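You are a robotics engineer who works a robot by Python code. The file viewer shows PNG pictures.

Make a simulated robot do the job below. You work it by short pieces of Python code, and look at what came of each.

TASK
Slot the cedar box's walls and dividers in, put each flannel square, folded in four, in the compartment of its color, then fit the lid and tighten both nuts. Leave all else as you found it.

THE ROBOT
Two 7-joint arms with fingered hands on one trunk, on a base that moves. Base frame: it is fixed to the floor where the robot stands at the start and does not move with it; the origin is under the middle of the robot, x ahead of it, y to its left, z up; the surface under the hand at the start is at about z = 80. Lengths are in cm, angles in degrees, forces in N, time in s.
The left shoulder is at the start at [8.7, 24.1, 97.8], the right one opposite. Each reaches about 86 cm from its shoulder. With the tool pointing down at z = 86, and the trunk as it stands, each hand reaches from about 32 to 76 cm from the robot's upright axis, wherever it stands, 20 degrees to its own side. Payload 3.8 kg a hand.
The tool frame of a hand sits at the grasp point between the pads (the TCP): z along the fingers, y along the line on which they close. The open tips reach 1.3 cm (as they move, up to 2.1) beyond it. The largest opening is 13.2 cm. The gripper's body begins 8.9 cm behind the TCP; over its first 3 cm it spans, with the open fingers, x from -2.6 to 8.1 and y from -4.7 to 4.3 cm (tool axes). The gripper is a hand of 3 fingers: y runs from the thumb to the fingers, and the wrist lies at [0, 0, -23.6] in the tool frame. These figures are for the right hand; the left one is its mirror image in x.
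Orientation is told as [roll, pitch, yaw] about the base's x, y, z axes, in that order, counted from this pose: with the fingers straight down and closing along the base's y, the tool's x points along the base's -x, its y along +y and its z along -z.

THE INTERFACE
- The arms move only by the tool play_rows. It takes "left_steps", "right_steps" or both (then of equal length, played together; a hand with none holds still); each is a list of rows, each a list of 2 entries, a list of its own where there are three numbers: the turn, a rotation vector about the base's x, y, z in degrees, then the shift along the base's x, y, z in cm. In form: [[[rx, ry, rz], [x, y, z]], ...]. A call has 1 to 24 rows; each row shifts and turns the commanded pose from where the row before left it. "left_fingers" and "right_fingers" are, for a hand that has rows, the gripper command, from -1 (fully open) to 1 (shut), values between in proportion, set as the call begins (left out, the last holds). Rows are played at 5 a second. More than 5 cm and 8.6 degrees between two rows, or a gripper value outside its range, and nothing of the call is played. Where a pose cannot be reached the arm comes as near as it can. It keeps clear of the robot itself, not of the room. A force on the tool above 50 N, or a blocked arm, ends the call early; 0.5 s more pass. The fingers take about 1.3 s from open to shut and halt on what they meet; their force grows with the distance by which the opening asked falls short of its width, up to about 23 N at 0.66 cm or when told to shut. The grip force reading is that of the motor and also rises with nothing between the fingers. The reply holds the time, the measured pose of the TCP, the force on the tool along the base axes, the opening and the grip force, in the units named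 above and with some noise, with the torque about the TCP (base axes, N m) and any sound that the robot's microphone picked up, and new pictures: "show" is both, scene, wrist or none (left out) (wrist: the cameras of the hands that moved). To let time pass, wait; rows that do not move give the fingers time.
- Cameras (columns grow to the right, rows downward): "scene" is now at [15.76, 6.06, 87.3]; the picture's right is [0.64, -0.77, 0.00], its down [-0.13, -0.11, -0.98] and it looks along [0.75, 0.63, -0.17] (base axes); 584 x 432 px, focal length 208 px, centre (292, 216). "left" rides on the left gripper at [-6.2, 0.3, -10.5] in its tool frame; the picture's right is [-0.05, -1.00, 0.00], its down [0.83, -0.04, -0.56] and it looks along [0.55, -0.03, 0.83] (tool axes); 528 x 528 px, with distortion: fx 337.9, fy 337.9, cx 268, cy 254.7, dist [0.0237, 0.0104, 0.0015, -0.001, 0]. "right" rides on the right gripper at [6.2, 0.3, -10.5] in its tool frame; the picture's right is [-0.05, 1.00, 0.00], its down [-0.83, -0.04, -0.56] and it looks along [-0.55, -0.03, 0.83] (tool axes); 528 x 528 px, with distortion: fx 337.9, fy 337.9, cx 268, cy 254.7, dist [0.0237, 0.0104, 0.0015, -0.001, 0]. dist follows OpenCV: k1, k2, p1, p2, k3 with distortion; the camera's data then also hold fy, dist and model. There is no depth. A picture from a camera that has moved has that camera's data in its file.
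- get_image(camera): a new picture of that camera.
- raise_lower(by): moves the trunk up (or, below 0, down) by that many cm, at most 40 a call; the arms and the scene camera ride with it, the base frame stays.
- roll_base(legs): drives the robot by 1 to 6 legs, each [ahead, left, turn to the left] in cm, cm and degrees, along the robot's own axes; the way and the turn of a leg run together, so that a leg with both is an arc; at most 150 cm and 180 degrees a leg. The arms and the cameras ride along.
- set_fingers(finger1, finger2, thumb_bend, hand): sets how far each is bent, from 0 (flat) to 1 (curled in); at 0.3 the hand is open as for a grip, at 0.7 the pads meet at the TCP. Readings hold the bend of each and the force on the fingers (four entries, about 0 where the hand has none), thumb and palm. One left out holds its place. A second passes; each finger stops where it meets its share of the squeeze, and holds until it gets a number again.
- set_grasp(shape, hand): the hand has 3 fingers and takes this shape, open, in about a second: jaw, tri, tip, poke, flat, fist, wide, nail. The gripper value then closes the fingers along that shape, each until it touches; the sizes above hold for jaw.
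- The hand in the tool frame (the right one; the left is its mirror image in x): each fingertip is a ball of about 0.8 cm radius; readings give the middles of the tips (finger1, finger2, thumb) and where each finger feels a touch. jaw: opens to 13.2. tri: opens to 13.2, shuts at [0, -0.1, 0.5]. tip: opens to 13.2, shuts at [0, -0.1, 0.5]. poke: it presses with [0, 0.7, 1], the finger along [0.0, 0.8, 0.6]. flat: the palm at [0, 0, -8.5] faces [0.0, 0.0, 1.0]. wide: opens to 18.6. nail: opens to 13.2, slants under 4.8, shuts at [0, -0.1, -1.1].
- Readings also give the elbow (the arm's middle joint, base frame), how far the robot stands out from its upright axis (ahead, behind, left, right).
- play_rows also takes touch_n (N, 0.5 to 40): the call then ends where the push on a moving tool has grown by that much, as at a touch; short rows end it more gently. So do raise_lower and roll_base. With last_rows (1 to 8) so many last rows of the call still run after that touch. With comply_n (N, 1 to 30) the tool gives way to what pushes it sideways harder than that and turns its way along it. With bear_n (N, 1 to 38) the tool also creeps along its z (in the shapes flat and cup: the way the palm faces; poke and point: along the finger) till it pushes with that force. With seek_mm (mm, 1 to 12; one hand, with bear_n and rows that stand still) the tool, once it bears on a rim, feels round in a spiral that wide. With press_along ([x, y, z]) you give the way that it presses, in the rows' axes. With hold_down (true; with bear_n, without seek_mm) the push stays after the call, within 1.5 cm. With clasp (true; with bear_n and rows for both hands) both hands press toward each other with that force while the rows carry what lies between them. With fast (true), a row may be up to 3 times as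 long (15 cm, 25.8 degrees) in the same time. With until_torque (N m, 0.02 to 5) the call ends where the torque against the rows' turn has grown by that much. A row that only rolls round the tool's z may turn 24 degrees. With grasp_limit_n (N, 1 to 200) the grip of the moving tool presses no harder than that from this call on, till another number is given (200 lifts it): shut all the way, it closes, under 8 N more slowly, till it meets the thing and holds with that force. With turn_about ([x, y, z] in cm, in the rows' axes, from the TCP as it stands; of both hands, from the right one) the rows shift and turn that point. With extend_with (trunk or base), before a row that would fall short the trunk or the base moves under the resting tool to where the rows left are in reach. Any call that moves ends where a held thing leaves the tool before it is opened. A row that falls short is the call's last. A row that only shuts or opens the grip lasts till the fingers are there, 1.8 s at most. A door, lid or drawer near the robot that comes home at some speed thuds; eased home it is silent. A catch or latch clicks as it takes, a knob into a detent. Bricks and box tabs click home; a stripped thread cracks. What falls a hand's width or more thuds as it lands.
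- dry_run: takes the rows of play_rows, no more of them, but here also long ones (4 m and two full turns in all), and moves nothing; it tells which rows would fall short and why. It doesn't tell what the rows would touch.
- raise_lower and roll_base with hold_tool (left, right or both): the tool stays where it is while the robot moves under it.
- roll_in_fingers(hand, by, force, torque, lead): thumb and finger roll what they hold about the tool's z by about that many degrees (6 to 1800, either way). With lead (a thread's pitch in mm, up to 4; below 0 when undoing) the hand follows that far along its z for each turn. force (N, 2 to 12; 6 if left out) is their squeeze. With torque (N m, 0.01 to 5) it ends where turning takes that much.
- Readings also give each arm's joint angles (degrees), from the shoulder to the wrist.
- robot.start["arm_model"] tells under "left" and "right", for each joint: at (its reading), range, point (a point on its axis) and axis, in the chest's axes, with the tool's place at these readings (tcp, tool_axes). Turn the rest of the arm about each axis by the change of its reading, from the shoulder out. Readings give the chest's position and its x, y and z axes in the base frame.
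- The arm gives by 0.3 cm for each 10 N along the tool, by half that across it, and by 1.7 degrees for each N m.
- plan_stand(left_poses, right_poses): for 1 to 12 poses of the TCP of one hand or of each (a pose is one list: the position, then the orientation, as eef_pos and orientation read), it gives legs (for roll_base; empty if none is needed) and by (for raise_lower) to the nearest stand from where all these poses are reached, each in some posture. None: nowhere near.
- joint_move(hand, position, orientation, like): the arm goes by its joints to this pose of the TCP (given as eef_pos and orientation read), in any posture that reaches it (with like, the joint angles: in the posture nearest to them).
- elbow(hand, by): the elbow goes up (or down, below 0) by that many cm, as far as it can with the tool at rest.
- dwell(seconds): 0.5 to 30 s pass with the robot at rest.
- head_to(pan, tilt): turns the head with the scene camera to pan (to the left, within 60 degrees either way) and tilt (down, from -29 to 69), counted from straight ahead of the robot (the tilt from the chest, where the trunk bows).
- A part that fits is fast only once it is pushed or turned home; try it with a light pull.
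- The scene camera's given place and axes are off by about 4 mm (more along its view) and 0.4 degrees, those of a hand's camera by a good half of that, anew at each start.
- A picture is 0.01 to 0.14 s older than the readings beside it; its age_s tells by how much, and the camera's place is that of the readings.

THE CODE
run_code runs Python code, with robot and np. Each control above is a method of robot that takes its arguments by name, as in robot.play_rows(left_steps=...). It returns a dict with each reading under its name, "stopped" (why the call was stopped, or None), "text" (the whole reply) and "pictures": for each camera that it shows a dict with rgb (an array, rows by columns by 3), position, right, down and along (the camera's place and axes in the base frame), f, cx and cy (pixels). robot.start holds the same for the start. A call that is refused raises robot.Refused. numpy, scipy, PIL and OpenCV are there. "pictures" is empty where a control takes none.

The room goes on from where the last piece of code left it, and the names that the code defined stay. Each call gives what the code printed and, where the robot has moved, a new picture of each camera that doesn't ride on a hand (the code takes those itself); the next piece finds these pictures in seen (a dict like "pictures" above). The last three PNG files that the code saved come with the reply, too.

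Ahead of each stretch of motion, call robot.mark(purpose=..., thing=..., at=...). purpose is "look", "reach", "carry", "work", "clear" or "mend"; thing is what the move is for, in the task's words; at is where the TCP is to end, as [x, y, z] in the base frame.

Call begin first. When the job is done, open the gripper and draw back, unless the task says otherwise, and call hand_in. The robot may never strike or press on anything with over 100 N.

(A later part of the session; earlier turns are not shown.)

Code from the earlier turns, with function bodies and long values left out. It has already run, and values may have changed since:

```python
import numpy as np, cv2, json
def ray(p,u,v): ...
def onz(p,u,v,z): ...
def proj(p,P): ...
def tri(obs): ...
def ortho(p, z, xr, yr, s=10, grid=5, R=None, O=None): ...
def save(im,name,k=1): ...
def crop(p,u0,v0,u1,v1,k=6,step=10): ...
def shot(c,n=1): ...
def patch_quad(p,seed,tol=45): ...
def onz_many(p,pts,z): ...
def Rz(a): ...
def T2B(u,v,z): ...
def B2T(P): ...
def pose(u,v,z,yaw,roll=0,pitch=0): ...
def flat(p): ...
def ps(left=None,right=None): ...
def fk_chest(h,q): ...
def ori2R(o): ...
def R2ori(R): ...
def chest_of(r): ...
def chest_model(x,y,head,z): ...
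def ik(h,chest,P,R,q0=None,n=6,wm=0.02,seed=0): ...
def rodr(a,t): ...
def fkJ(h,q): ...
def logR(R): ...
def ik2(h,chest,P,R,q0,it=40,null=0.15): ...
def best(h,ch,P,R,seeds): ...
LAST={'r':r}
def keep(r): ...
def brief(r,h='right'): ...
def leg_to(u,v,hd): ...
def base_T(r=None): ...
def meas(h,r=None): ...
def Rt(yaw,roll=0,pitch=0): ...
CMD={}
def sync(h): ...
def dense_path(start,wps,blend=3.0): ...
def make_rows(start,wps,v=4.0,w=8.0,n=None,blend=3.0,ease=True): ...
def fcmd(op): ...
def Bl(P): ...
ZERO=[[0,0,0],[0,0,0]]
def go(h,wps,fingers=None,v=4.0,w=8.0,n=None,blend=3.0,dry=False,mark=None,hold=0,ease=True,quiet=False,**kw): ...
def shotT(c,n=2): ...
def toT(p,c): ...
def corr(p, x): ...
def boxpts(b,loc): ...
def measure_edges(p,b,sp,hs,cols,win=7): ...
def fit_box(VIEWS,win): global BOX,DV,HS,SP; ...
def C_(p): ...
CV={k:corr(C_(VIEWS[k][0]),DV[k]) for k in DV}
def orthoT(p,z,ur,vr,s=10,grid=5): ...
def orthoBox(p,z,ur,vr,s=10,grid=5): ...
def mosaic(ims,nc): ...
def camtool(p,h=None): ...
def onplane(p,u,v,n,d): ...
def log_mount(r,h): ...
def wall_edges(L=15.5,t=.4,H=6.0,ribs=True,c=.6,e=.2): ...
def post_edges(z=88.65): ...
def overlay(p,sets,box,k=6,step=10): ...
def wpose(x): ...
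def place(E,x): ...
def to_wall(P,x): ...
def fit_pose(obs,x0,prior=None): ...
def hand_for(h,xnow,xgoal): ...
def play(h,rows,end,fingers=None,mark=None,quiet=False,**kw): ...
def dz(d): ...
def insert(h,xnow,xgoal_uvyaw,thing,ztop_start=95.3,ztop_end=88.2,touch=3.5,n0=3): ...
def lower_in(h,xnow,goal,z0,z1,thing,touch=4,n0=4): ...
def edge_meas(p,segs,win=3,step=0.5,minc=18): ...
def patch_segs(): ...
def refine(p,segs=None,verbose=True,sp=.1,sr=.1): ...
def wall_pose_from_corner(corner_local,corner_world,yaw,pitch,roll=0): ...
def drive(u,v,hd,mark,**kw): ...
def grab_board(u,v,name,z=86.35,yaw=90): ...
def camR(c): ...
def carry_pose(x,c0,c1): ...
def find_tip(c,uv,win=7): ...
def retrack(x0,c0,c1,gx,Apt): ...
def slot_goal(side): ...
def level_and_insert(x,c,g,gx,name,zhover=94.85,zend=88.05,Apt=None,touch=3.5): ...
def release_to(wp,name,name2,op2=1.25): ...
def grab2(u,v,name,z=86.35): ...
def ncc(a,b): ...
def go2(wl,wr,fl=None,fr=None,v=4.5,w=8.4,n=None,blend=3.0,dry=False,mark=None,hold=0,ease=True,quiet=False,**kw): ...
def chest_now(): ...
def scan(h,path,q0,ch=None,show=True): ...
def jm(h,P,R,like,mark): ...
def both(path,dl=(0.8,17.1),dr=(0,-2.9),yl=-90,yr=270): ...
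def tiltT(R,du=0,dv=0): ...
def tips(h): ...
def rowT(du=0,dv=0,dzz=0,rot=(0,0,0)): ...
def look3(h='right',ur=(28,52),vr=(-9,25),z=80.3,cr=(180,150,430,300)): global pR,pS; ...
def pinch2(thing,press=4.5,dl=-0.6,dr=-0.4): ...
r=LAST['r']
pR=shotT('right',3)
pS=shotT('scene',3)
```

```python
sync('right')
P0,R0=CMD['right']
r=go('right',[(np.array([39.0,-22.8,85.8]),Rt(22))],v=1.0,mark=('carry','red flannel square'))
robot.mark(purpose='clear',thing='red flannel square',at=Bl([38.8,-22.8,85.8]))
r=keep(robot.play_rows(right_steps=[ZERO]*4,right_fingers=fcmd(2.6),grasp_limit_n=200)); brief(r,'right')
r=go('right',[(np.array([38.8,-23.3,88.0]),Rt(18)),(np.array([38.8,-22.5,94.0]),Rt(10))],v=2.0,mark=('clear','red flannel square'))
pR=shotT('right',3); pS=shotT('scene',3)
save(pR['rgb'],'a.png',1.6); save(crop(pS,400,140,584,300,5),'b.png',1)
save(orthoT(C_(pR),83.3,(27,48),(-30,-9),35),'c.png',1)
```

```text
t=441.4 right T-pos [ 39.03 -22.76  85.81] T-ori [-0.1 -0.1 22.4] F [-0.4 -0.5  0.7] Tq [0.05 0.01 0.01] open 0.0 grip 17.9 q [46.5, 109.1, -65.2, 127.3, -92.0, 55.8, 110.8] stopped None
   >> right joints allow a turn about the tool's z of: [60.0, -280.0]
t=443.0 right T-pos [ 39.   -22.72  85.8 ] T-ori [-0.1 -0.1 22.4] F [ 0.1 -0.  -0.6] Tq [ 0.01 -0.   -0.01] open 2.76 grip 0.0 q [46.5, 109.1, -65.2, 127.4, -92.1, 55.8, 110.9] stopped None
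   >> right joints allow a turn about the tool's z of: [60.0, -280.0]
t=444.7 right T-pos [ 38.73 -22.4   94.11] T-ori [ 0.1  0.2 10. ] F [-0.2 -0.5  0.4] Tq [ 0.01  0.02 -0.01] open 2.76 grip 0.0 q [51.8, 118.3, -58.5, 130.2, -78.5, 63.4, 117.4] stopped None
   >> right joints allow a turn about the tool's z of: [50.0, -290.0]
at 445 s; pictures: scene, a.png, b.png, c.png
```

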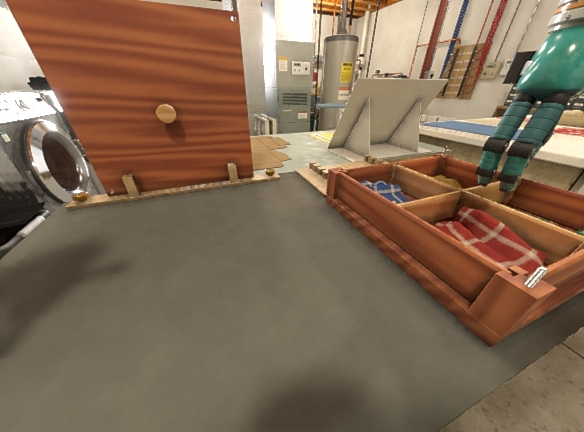

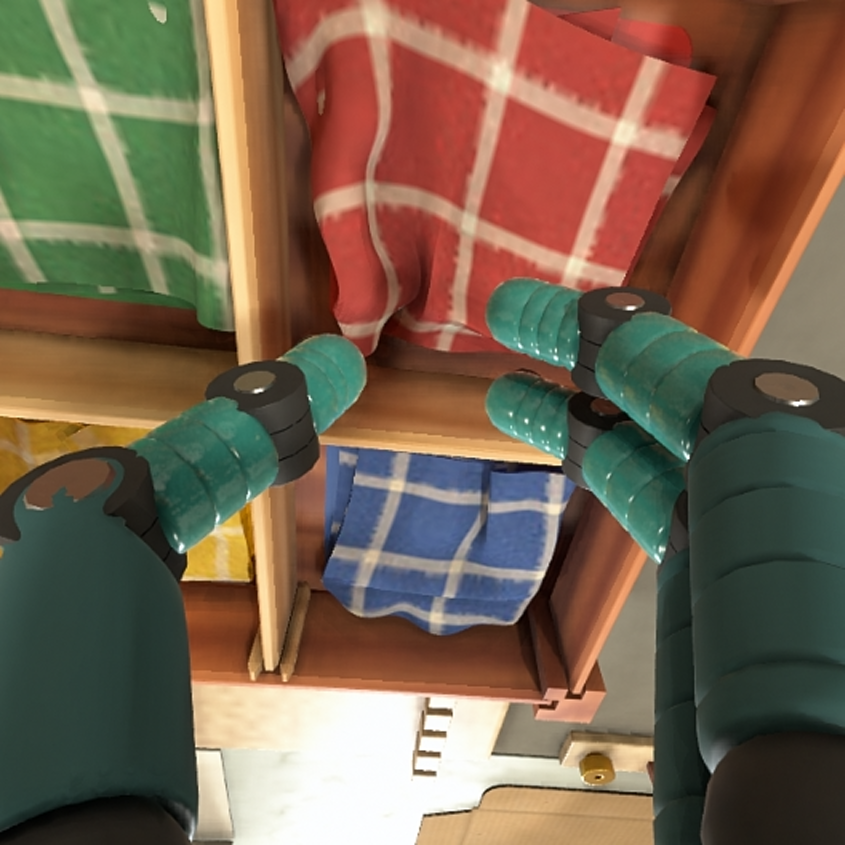

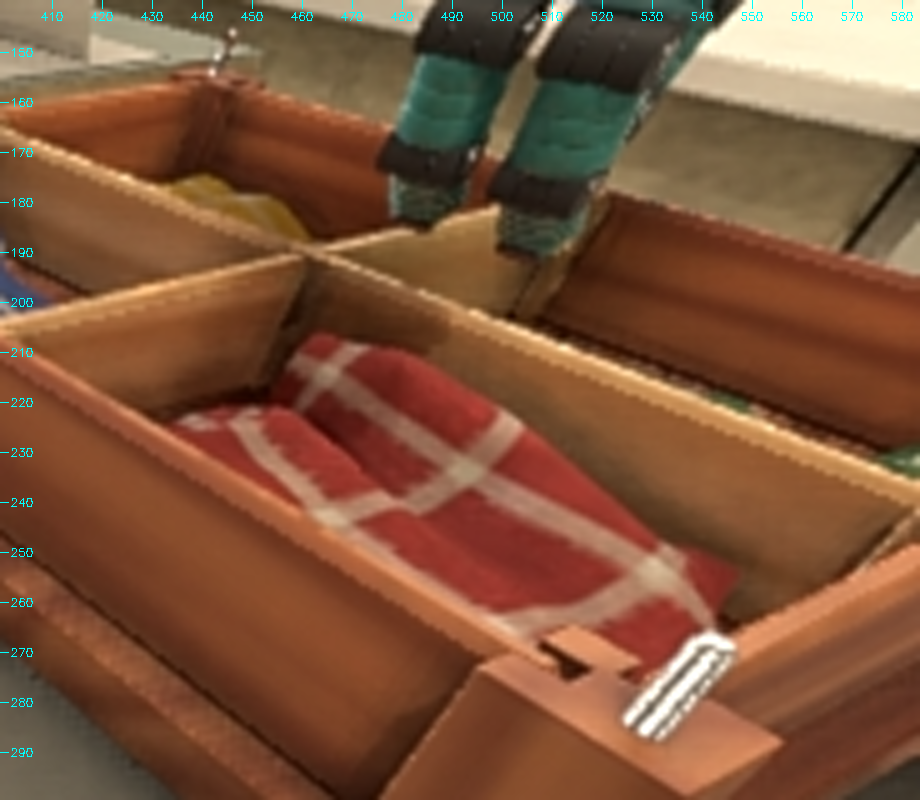

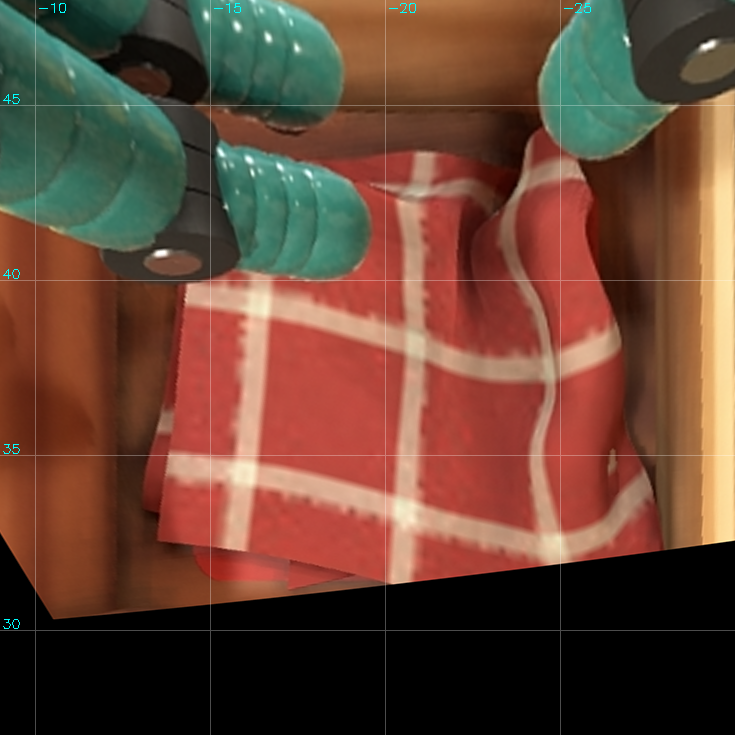

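```python
cR=C_(pR); cS=C_(pS)
for a,b in [((465,214),(386,316)),((492,233),(372,193)),((531,254),(376,22)),((502,223),(318,210)),((467,242),(470,222)),((448,223),(455,330))]:
    print(tri([(cS,*a),(cR,b[0]/1.6,b[1]/1.6)]))
save(crop(pR,150,0,470,260,3),'a.png',1)
```

```text
(array([ 41.09044951, -23.58766498,  86.38671357]), [array([0.6, 0.5]), array([0.2, 2. ])])
(array([ 37.12799519, -24.4513864 ,  85.118546  ]), [array([0.1, 0. ]), array([0. , 0.2])])
(array([ 32.40902242, -24.64770916,  84.80341514]), [array([-0.5, -0.2]), array([-0.2, -1.4])])
(array([ 37.41424603, -26.05797815,  86.4980675 ]), [array([-0.9, -0.5]), array([-0.4, -2.5])])
(array([ 37.98335338, -20.85797505,  83.78607847]), [array([-0.1, -0.1]), array([-0. , -0.3])])
(array([ 41.72207964, -20.93305666,  85.0610526 ]), [array([-0.5, -0.5]), array([-0.1, -1.7])])
at 445 s; pictures: a.png
```

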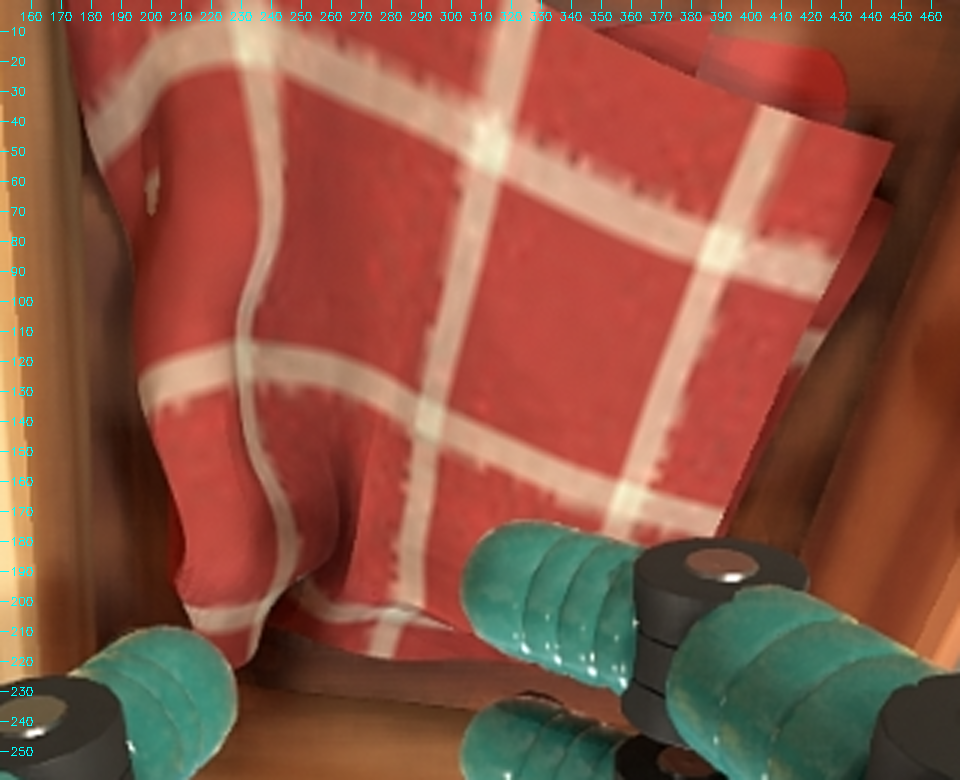

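```python
Rk=tiltT(Rt(90),-10,0)
wps=[(np.array([38.6,-21.3,90.0]),tiltT(Rt(85),-8,0)),(np.array([38.6,-22.0,86.6]),Rk)]
d=go('right',wps+[(np.array([38.6,-25.0,85.3]),Rk)],dry=True)
```

```text
13 rows
every row is in reach
right fingertips at the last pose, as now bent (base frame): [[44.0, -8.9, 85.0], [43.1, -6.8, 84.6], [47.5, -6.0, 84.9]]
at 445 s; pictures: scene
```

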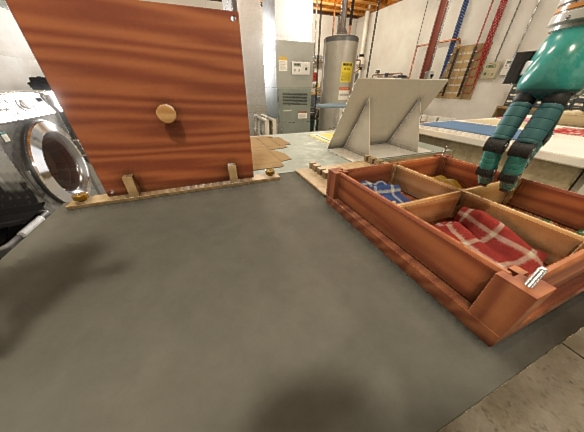

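```python
r=go('right',wps,fingers=fcmd(3.3),v=2.0,blend=1.5,mark=('reach','red flannel square'))
r=go('right',[(np.array([38.6,-23.8,85.8]),Rk),(np.array([38.6,-25.0,85.2]),Rk)],v=0.8,blend=1.0,hold=1,mark=('work','red flannel square'),touch_n=7)
print(tips('right'))
r=go('right',[(np.array([38.6,-24.9,88.0]),Rk),(np.array([38.6,-20.0,97.0]),Rt(90))],v=2.5,mark=('clear','red flannel square'))
pR=shotT('right',3); pS=shotT('scene',3)
save(pR['rgb'],'a.png',1.6); save(crop(pS,400,140,584,300,5),'b.png',1)
save(orthoT(C_(pR),83.3,(27,48),(-30,-9),35),'c.png',1)
```

```text
t=447.7 right T-pos [ 38.48 -21.98  86.71] T-ori [ 0.  10.  89.9] F [-0.2  0.2  0.9] Tq [-0.01  0.    0.  ] open 3.34 grip 0.0 q [51.0, 104.5, -64.5, 133.1, -102.3, 70.0, 57.2] stopped None
   >> right joints allow a turn about the tool's z of: [110.0, -230.0]
t=449.5 right T-pos [ 38.51 -25.17  85.3 ] T-ori [ 0.1 10.  90.3] F [ 0.8 -0.   0.6] Tq [-0.   -0.01 -0.02] open 3.34 grip 0.1 q [47.8, 106.9, -66.3, 129.6, -102.9, 64.4, 51.6] stopped None
   >> right joints allow a turn about the tool's z of: [120.0, -220.0]
[[ 36.14 -26.42  85.03]
 [ 36.11 -24.05  84.6 ]
 [ 40.97 -25.21  84.84]]
t=451.4 right T-pos [ 38.6  -19.93  96.83] T-ori [-0.2  0.1 90.1] F [-0.8 -0.2 -0.2] Tq [ 0.01 -0.    0.03] open 3.34 grip 0.0 q [57.7, 118.4, -55.8, 133.2, -75.7, 69.1, 41.5] stopped None
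   >> right joints allow a turn about the tool's z of: [130.0, -210.0]
at 451 s; pictures: scene, a.png, b.png, c.png
```

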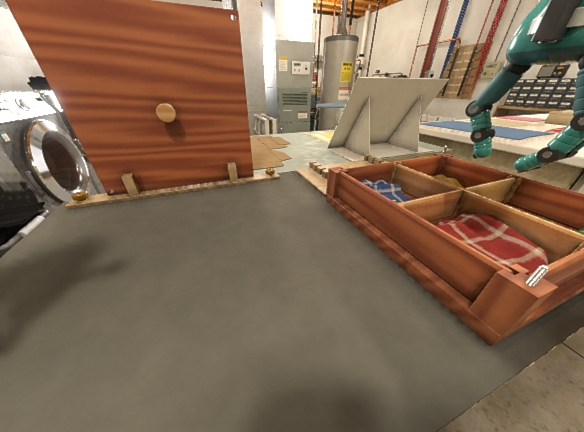

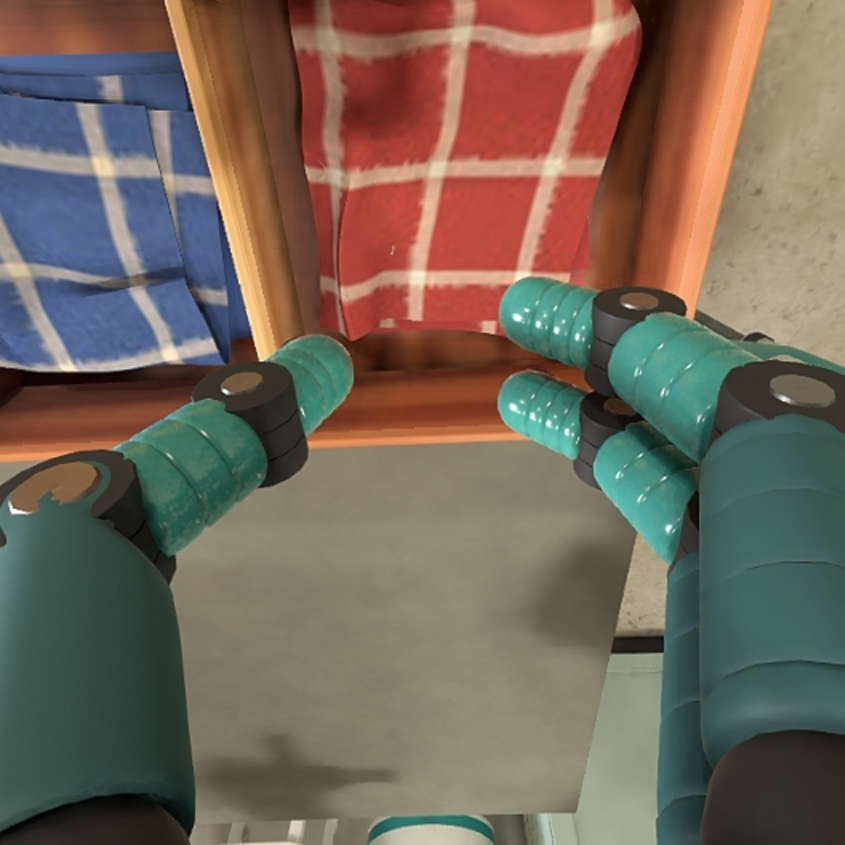

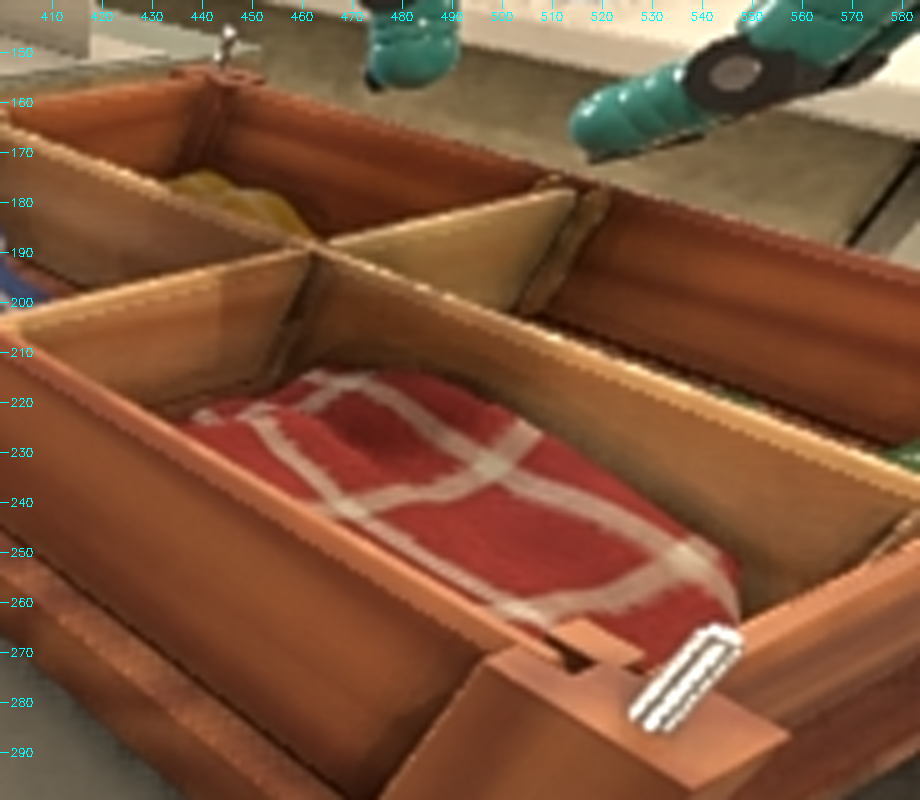

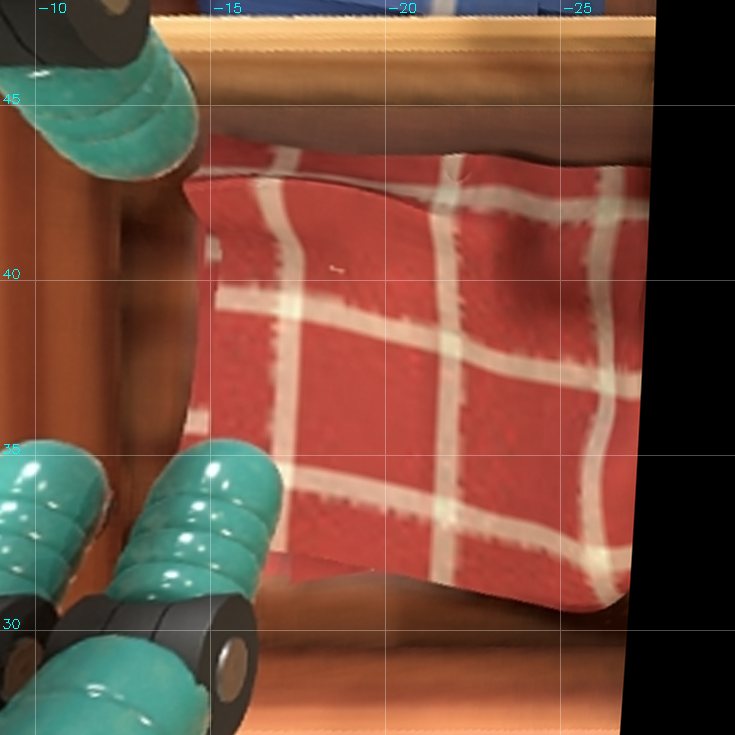

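```python
cR=C_(pR); cS=C_(pS)
for a,b in [((470,216),(330,40)),((497,233),(461,36)),((535,252),(597,30)),((468,242),(437,170)),((451,222),(335,177)),((505,261),(552,166))]:
    print(tri([(cS,*a),(cR,b[0]/1.6,b[1]/1.6)]))
CV['RD1']=pR; CV['SD1']=pS
print(list(CV.keys()))
```

```text
(array([ 41.62547744, -26.35516834,  84.97183756]), [array([-0.1, -0. ]), array([ 0.2, -0.1])])
(array([ 37.16712005, -26.25052608,  84.40620262]), [array([0.2, 0.1]), array([-0.4,  0.2])])
(array([ 32.457102  , -26.16253522,  84.39476555]), [array([0.2, 0. ]), array([-0.4,  0.2])])
(array([ 38.17667325, -21.7758529 ,  83.14393344]), [array([0.2, 0.1]), array([-0.4,  0.2])])
(array([ 42.00610073, -22.05105456,  84.64750852]), [array([-1.1, -0.6]), array([ 2.6, -1.3])])
(array([ 33.39096681, -21.76093182,  83.43031048]), [array([-0.5, -0.2]), array([ 0.7, -0.3])])
['R0', 'R1', 'R2', 'R3', 'R4', 'S1', 'S3', 'RD1', 'SD1']
at 451 s; pictures: none, as the robot has not moved
```

```python
def ispic(x): return isinstance(x,dict) and 'rgb' in x
names=[k for k,v in list(globals().items()) if ispic(v)]
print(names)
for k,v in list(globals().items()):
    if isinstance(v,dict) and not ispic(v) and len(v)>0 and any(ispic(x) for x in v.values()): print(k,[kk for kk in v if ispic(v[kk])])
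pL=shotT('left',3)
save(crop(pS,0,0,300,220,4),'a.png',1); save(pL['rgb'],'b.png',1.5)
```

```text
['c', 'L0', 'S0', 'S1', 'L1', 'R1', 'cR', 'S2', 'R2', 'S3', 'R3', 'R4', 'R5', 'S5', 'ct', 'R6', 'S6', 'R7', 'R8', 'S8', 'R9', 'S9', 'c6', 'c9', 's9', 'R10', 'S10', 'c10', 's10', 'R11', 'S11', 'c11', 's11', 'R12', 'S12', 'c12', 's12', 'R13', 'S13', 'c13', 's13', 'R14', 'S14', 'c14', 's14', 'R15', 'S15', 'c15', 'R16', 'R17', 'S17', 'c17', 's17', 'c18', 'R19', 'S19', 'c19', 'R20', 'c20', 'R21', 'R22', 'S22', 'c22', 's22', 'c23', 'R24', 'S24', 'c24', 'R25', 'S25', 'c25', 'R26', 'c26', 'R27', 'R28', 'S28', 'c28', 's28', 'c29', 'R30', 'S30', 'c30', 'R31', 'c31', 'S31', 'R32', 'R33', 'S33', 'c33', 's33', 'c32', 'c34', 'R35', 'S35', 'c35', 'R36', 'c36', 'R37', 'c37', 'R38', 'S38', 'c38', 's38', 'c15b', 'c39', 'R40', 'S40', 'c40', 'R41', 'S41', 'c41', 's41', 'q', 'S42', 's42', 'R43', 'L43', 'R44', 'R45', 'L45', 'S45', 'R46', 'L46', 'S46', 's46', 'R47', 'L47', 'S47', 'R48', 'L48', 'S48', 'R49', 'L49', 'S49', 'R50', 'L50', 'S50', 'R51', 'L51', 'S51', 'R52', 'L52', 'S52', 'R53', 'R54', 'S54', 'R55', 'S55', 'L55', 'pS', 'pR', 'pL', 'cs', 'G0', 'pR0', 'B0', 'pS0', 'NL1', 'NR1', 'NS1', 'NR2', 'cS']
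seen ['scene']
CV ['R0', 'R1', 'R2', 'R3', 'R4', 'S1', 'S3', 'RD1', 'SD1']
at 451 s; pictures: a.png, b.png
```

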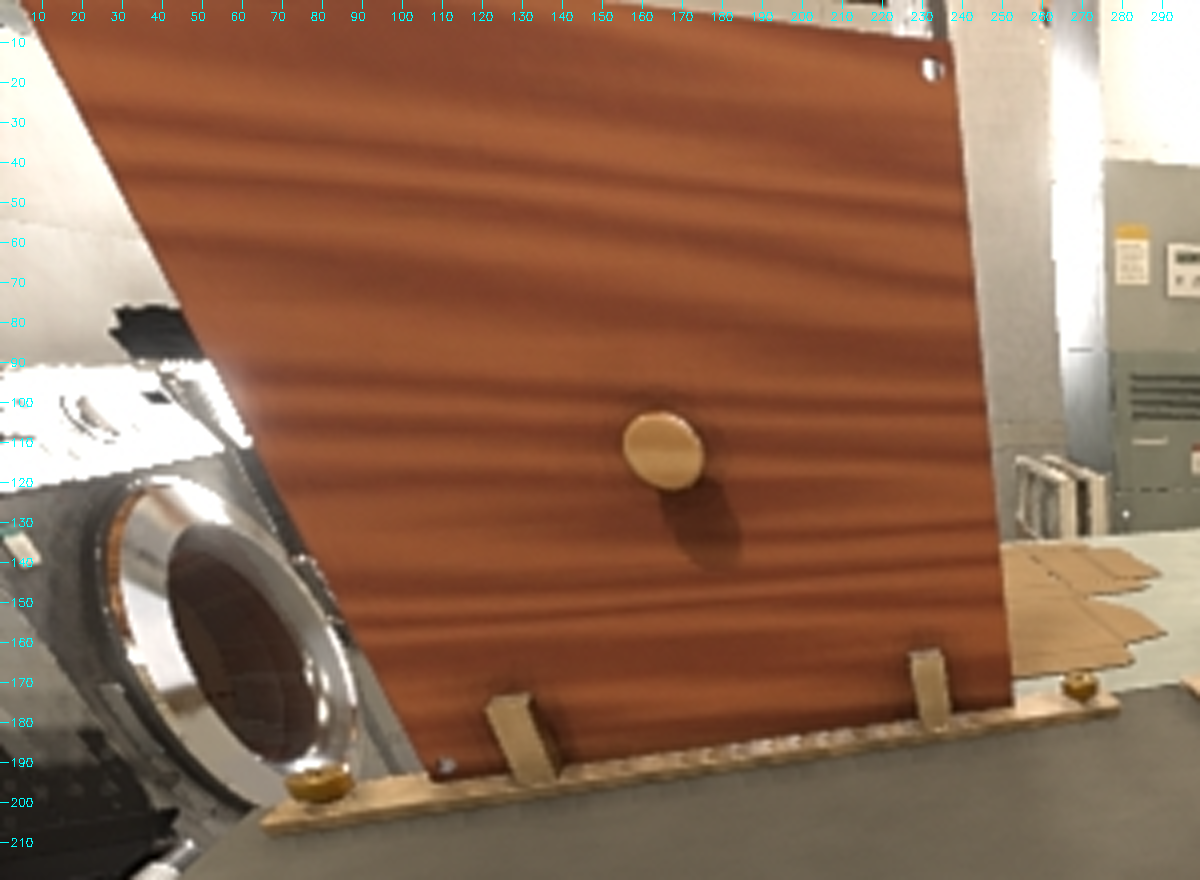

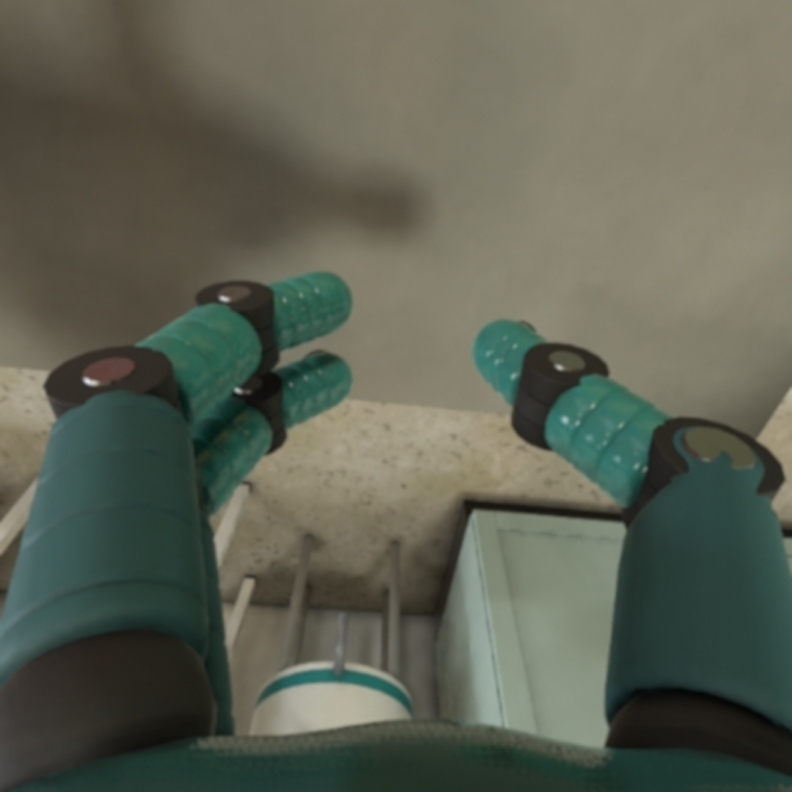

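```python
ALL={}
for k in names:
    p=globals()[k]
    if 'cam' in p and k[0] in 'LRSNGBp' and k not in('pS','pR','pL','pR0','pS0'): ALL[k]=p
ALL['RD1']=CV['RD1'];ALL['SD1']=CV['SD1']
print({k:(p['cam'],np.round(p['position']).tolist()) for k,p in ALL.items()})
def views(P,rad=3,size=200,pics=None,maxd=200,cols=6,corr_=True):
    tiles=[];nm=[]
    for k,p in (pics or ALL).items():
        c=C_(p) if corr_ else p
        uv=proj(c,np.array(P,float)); H,W=p['rgb'].shape[:2]
        d=np.linalg.norm(np.array(P)-c['position'])
        if not(3<uv[0]<W-3 and 3<uv[1]<H-3) or d>maxd: continue
        Z=(np.array(P)-c['position'])@c['along']
        if np.degrees(np.arccos(Z/d))>62: continue
        h=max(6,int(rad*c['f']/Z))
        M=np.array([[size/(2*h),0,size/2-uv[0]*size/(2*h)],[0,size/(2*h),size/2-uv[1]*size/(2*h)]])
        t=cv2.warpAffine(np.ascontiguousarray(p['rgb']),M,(size,size),flags=cv2.INTER_CUBIC)
        cv2.drawMarker(t,(size//2,size//2),(0,255,255),cv2.MARKER_CROSS,8,1)
        cv2.putText(t,f"{k} {d:.0f} {uv[0]:.0f},{uv[1]:.0f} x{size/(2*h):.1f}",(2,12),0,0.38,(0,255,255),1)
        tiles.append(t);nm.append(k)
    while len(tiles)%cols: tiles.append(np.zeros((size,size,3),np.uint8))
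    print(nm)
    return np.vstack([np.hstack(tiles[i:i+cols]) for i in range(0,len(tiles),cols)])
save(views((81,22,99),5),'a.png',1)
```

```text
{'S2': ('scene', [25.0, 13.0, 106.0]), 'R2': ('right', [12.0, 2.0, 147.0]), 'S3': ('scene', [23.0, 3.0, 106.0]), 'R3': ('right', [43.0, -3.0, 124.0]), 'R4': ('right', [68.0, -24.0, 117.0]), 'R5': ('right', [67.0, -30.0, 102.0]), 'S5': ('scene', [23.0, 3.0, 106.0]), 'R6': ('right', [67.0, -31.0, 97.0]), 'S6': ('scene', [23.0, 3.0, 106.0]), 'R7': ('right', [67.0, -30.0, 97.0]), 'R8': ('right', [66.0, -30.0, 108.0]), 'S8': ('scene', [23.0, 3.0, 106.0]), 'R9': ('right', [29.0, -26.0, 107.0]), 'S9': ('scene', [23.0, 3.0, 106.0]), 'R10': ('right', [29.0, -26.0, 104.0]), 'S10': ('scene', [23.0, 3.0, 106.0]), 'R11': ('right', [29.0, -27.0, 103.0]), 'S11': ('scene', [23.0, 3.0, 106.0]), 'R12': ('right', [29.0, -27.0, 103.0]), 'S12': ('scene', [23.0, 3.0, 106.0]), 'R13': ('right', [29.0, -28.0, 105.0]), 'S13': ('scene', [23.0, 3.0, 106.0]), 'R14': ('right', [29.0, -28.0, 99.0]), 'S14': ('scene', [23.0, 3.0, 106.0]), 'R15': ('right', [70.0, -31.0, 101.0]), 'S15': ('scene', [27.0, 3.0, 106.0]), 'R16': ('right', [70.0, -31.0, 97.0]), 'R17': ('right', [49.0, -12.0, 106.0]), 'S17': ('scene', [27.0, 3.0, 106.0]), 'R19': ('right', [48.0, -12.0, 98.0]), 'S19': ('scene', [27.0, 3.0, 106.0]), 'R20': ('right', [73.0, -31.0, 101.0]), 'R21': ('right', [74.0, -31.0, 97.0]), 'R22': ('right', [43.0, -44.0, 106.0]), 'S22': ('scene', [27.0, 3.0, 105.0]), 'R24': ('right', [43.0, -45.0, 100.0]), 'S24': ('scene', [27.0, 3.0, 105.0]), 'R25': ('right', [43.0, -45.0, 98.0]), 'S25': ('scene', [27.0, 3.0, 105.0]), 'R26': ('right', [77.0, -31.0, 101.0]), 'R27': ('right', [77.0, -31.0, 97.0]), 'R28': ('right', [62.0, -31.0, 107.0]), 'S28': ('scene', [27.0, 15.0,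 105.0]), 'R30': ('right', [62.0, -31.0, 98.0]), 'S30': ('scene', [27.0, 15.0, 105.0]), 'R31': ('right', [80.0, -32.0, 100.0]), 'S31': ('scene', [27.0, 15.0, 106.0]), 'R32': ('right', [80.0, -32.0, 96.0]), 'R33': ('right', [45.0, -32.0, 106.0]), 'S33': ('scene', [27.0, 15.0, 105.0]), 'R35': ('right', [46.0, -31.0, 98.0]), 'S35': ('scene', [27.0, 15.0, 105.0]), 'R36': ('right', [83.0, -32.0, 100.0]), 'R37': ('right', [83.0, -31.0, 96.0]), 'R38': ('right', [42.0, -28.0, 106.0]), 'S38': ('scene', [27.0, 15.0, 105.0]), 'R40': ('right', [42.0, -28.0, 98.0]), 'S40': ('scene', [27.0, 15.0, 105.0]), 'R41': ('right', [42.0, -28.0, 106.0]), 'S41': ('scene', [27.0, 15.0, 105.0]), 'S42': ('scene', [23.0, 10.0, 102.0]), 'R43': ('right', [50.0, 3.0, 107.0]), 'L43': ('left', [50.0, 12.0, 107.0]), 'R44': ('right', [49.0, 3.0, 92.0]), 'R45': ('right', [49.0, 3.0, 92.0]), 'L45': ('left', [49.0, 11.0, 92.0]), 'S45': ('scene', [23.0, 10.0, 102.0]), 'R46': ('right', [52.0, 3.0, 114.0]), 'L46': ('left', [53.0, 11.0, 114.0]), 'S46': ('scene', [23.0, 10.0, 102.0]), 'R47': ('right', [32.0, 3.0, 102.0]), 'L47': ('left', [33.0, 11.0, 102.0]), 'S47': ('scene', [23.0, 10.0, 102.0]), 'R48': ('right', [42.0, 4.0, 93.0]), 'L48': ('left', [42.0, 12.0, 93.0]), 'S48': ('scene', [23.0, 10.0, 102.0]), 'R49': ('right', [43.0, 4.0, 92.0]), 'L49': ('left', [43.0, 12.0, 92.0]), 'S49': ('scene', [23.0, 10.0, 102.0]), 'R50': ('right', [43.0, 4.0, 98.0]), 'L50': ('left', [43.0, 12.0, 99.0]), 'S50': ('scene', [23.0, 10.0, 102.0]), 'R51': ('right', [41.0, 5.0, 92.0]), 'L51': ('left', [41.0, 11.0, 92.0]), 'S51': ('scene', [23.0, 10.0, 102.0]), 'R52': ('right', [41.0, 4.0, 97.0]), 'L52': ('left', [41.0, 11.0, 98.0]), 'S52': ('scene', [23.0, 10.0, 102.0]), 'R53': ('right', [47.0, 8.0, 92.0]), 'R54': ('right', [47.0, 8.0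, 92.0]), 'S54': ('scene', [23.0, 10.0, 102.0]), 'R55': ('right', [47.0, 8.0, 96.0]), 'S55': ('scene', [23.0, 10.0, 102.0]), 'L55': ('left', [40.0, 37.0, 100.0]), 'G0': ('scene', [23.0, 13.0, 102.0]), 'B0': ('scene', [24.0, 10.0, 104.0]), 'NL1': ('left', [63.0, 22.0, 105.0]), 'NR1': ('right', [63.0, 16.0, 105.0]), 'NS1': ('scene', [29.0, 21.0, 104.0]), 'NR2': ('right', [33.0, -18.0, 101.0]), 'RD1': ('right', [38.0, -26.0, 107.0]), 'SD1': ('scene', [24.0, 14.0, 105.0])}
['S2', 'R2', 'S28', 'S30', 'S31', 'S33', 'S35', 'S38', 'S40', 'S41', 'G0', 'B0', 'NS1', 'SD1']
at 451 s; pictures: a.png
```

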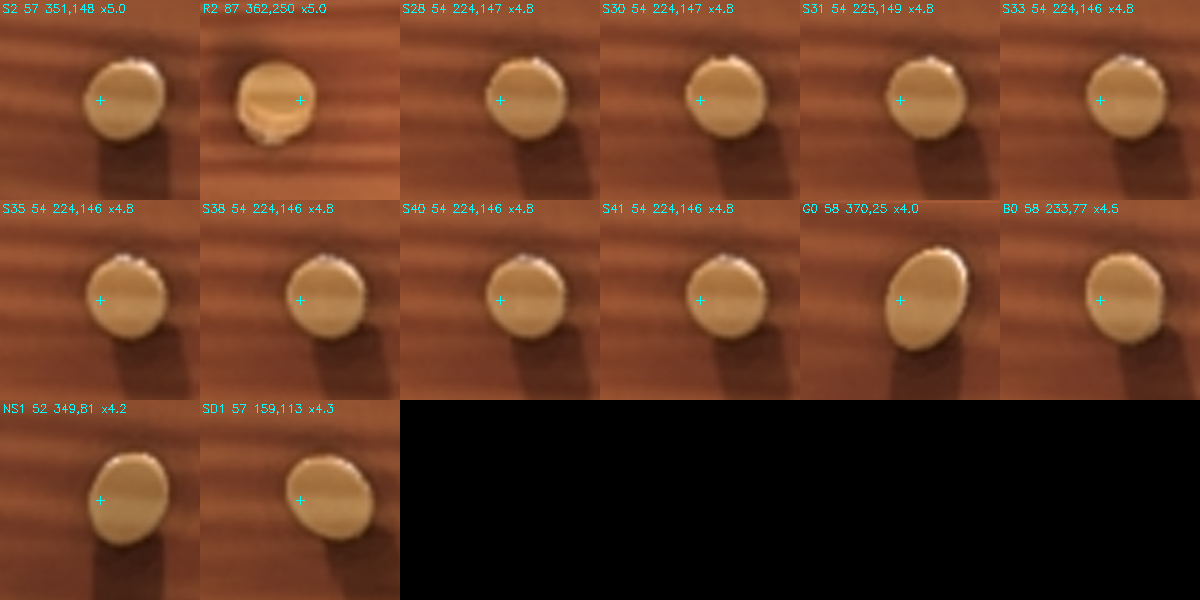

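```python
save(crop(ALL['R2'],270,150,450,350,5),'a.png',1)
sub={k:ALL[k] for k in ['S2','R2','S31','S41','G0','B0','NS1','SD1','NL1','NR1','NR2','R3','R4','R36','R37','R31','R26','L46','R46','S42','L43','R43','R20']}
save(views((83,3.5,82.5),7,300,sub,cols=4),'b.png',1)
save(views((83,38.5,82.5),7,300,sub,cols=4),'c.png',1)
```

```text
['S2', 'R2', 'S31', 'S41', 'G0', 'B0', 'NS1', 'SD1', 'NR2', 'R36', 'R37', 'R31', 'R26', 'S42', 'R20']
['S2', 'R2', 'S31', 'S41', 'G0', 'B0', 'NS1', 'SD1', 'S42']
at 451 s; pictures: a.png, b.png, c.png
```

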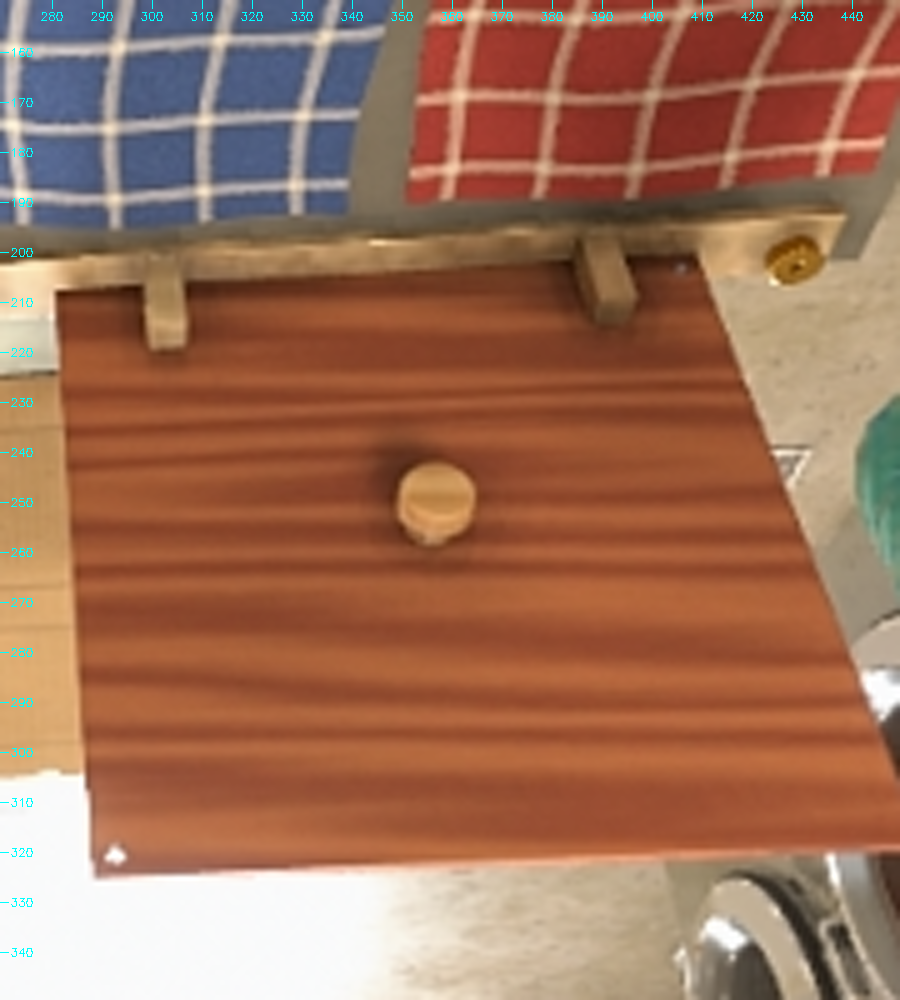

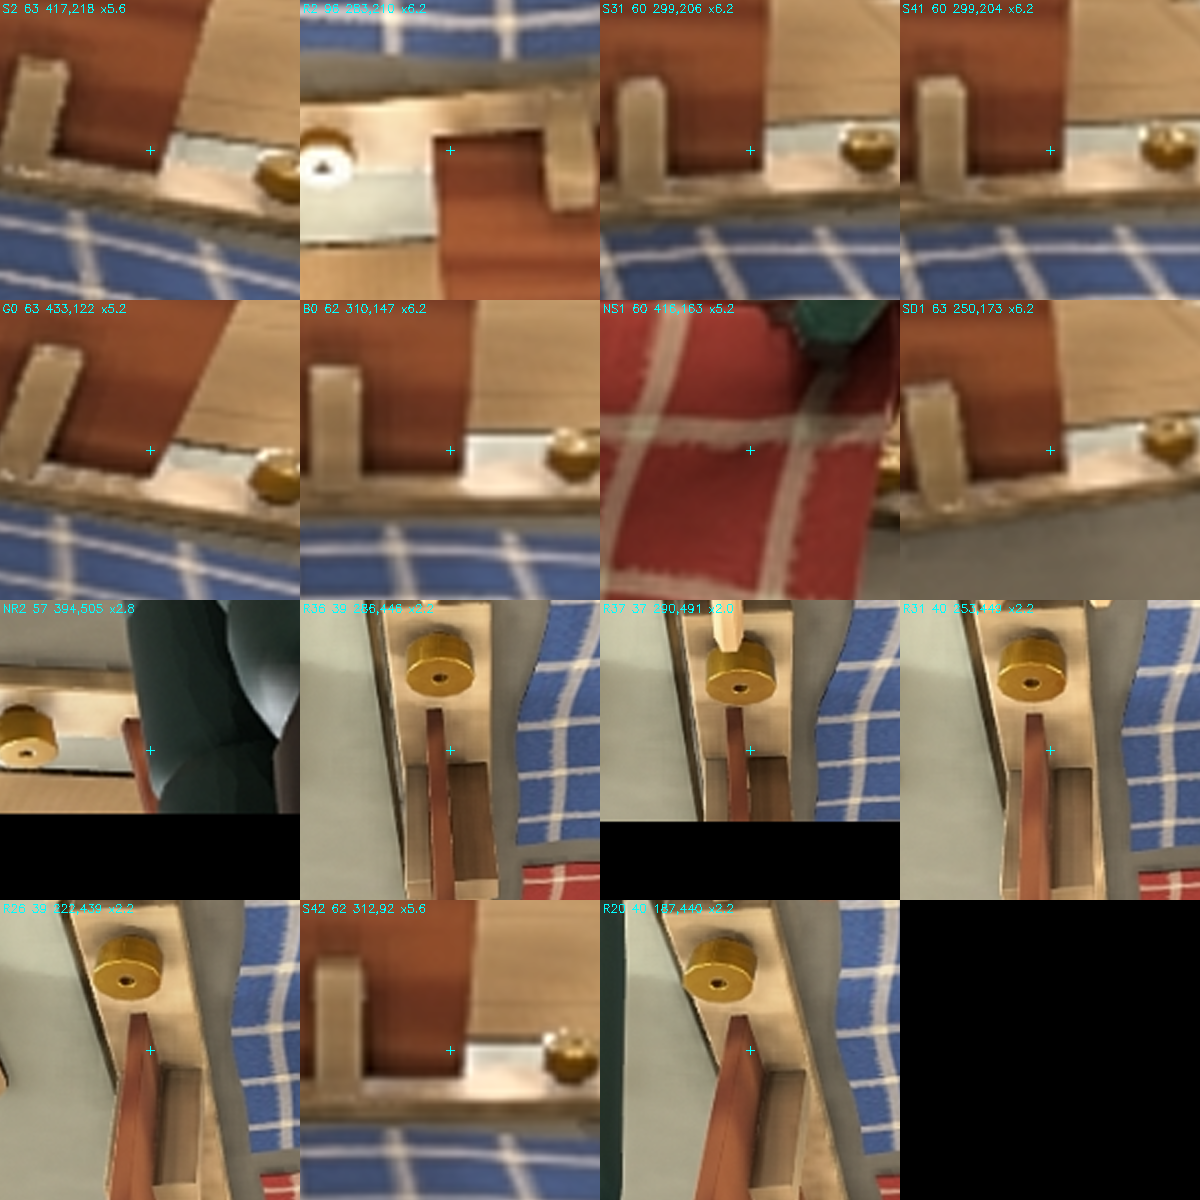

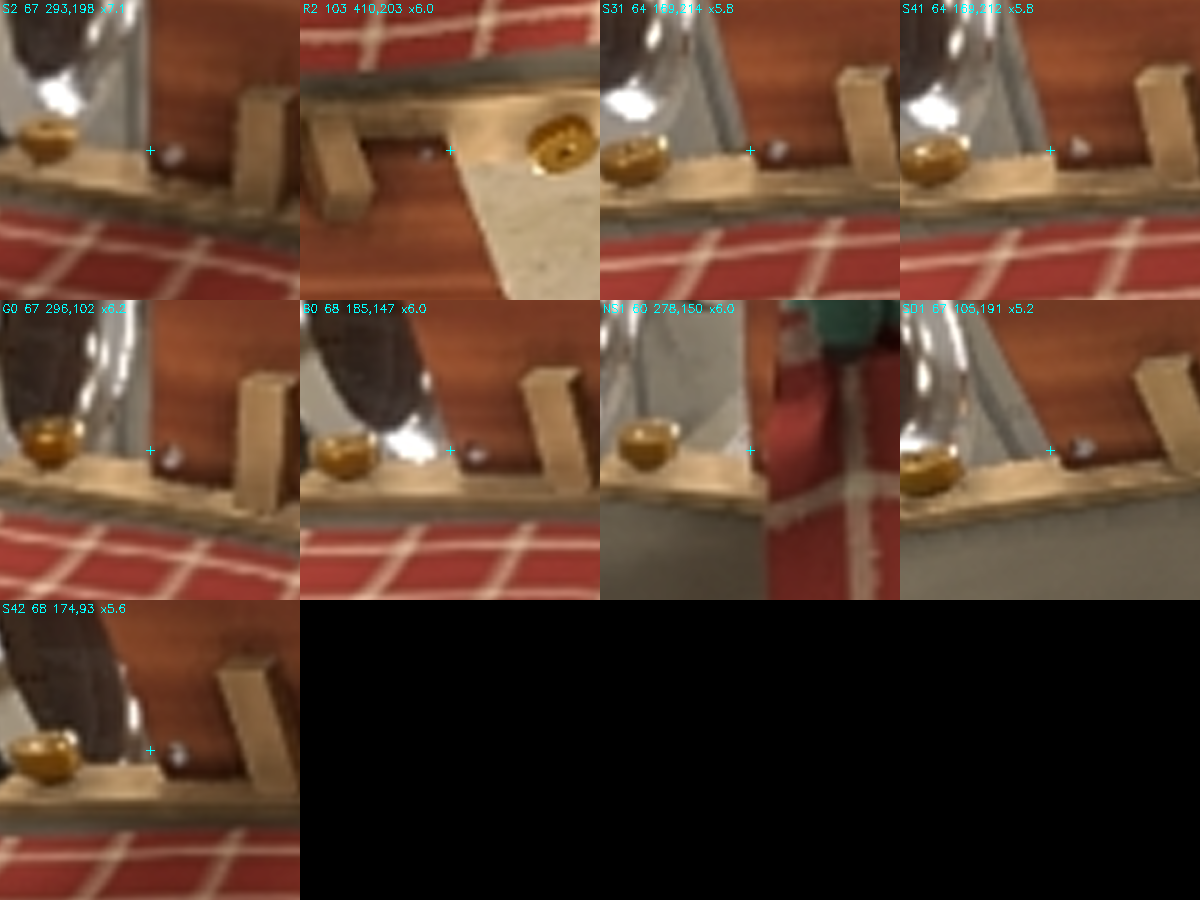

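```python
A={k:C_(p) for k,p in ALL.items()}
for nm,a,b in [('BR',(280.5,207.3),(252.5,176)),('BL',(408.5,200),(106.5,194.5)),('TR',(288.3,324),(237,9.8)),('hTR',(292.5,320.3),(232.5,16.3)),('hBL',(405.7,203),(111,190.3)),('knob',(356.8,247.7),(165,112))]:
    print(nm,tri([(A['R2'],*a),(A['SD1'],*b)]))
sub={k:ALL[k] for k in ['R2','NR2','R36','R37','R31','R26','R20','R21','R27','R32','R15','R16','R4','R3','S41','SD1']}
save(views((83.4,-2.0,83.0),3,300,sub,cols=4),'a.png',1)
sub={k:ALL[k] for k in ['R2','NL1','NS1','S2','S41','SD1','G0','B0','L46','S42','L43','L55']}
save(views((83.4,43.3,83.0),3,300,sub,cols=4),'b.png',1)
```

```text
BR (array([83.28854478,  2.83647053, 81.26258212]), [array([0.3, 0.1]), array([0.4, 0.1])])
BL (array([82.6771312 , 38.30515961, 81.80408282]), [array([ 0.1, -0. ]), array([ 0.2, -0. ])])
TR (array([ 82.40522988,   2.83102987, 117.01571871]), [array([-0.1, -0. ]), array([-0.2, -0.1])])
hTR (array([ 82.74720189,   3.82126504, 116.03411739]), [array([-0.1, -0. ]), array([-0.2, -0.1])])
hBL (array([82.98897533, 37.31263102, 82.58791903]), [array([-0.3,  0. ]), array([-0.4,  0. ])])
knob (array([79.70896688, 20.58159229, 99.24749423]), [array([0., 0.]), array([0., 0.])])
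['R2', 'NR2', 'R36', 'R37', 'R31', 'R26', 'R20', 'R21', 'R27', 'R32', 'R15', 'R16', 'S41', 'SD1']
['R2', 'NL1', 'NS1', 'S2', 'S41', 'SD1', 'G0', 'B0', 'L46', 'S42']
at 451 s; pictures: a.png, b.png
```

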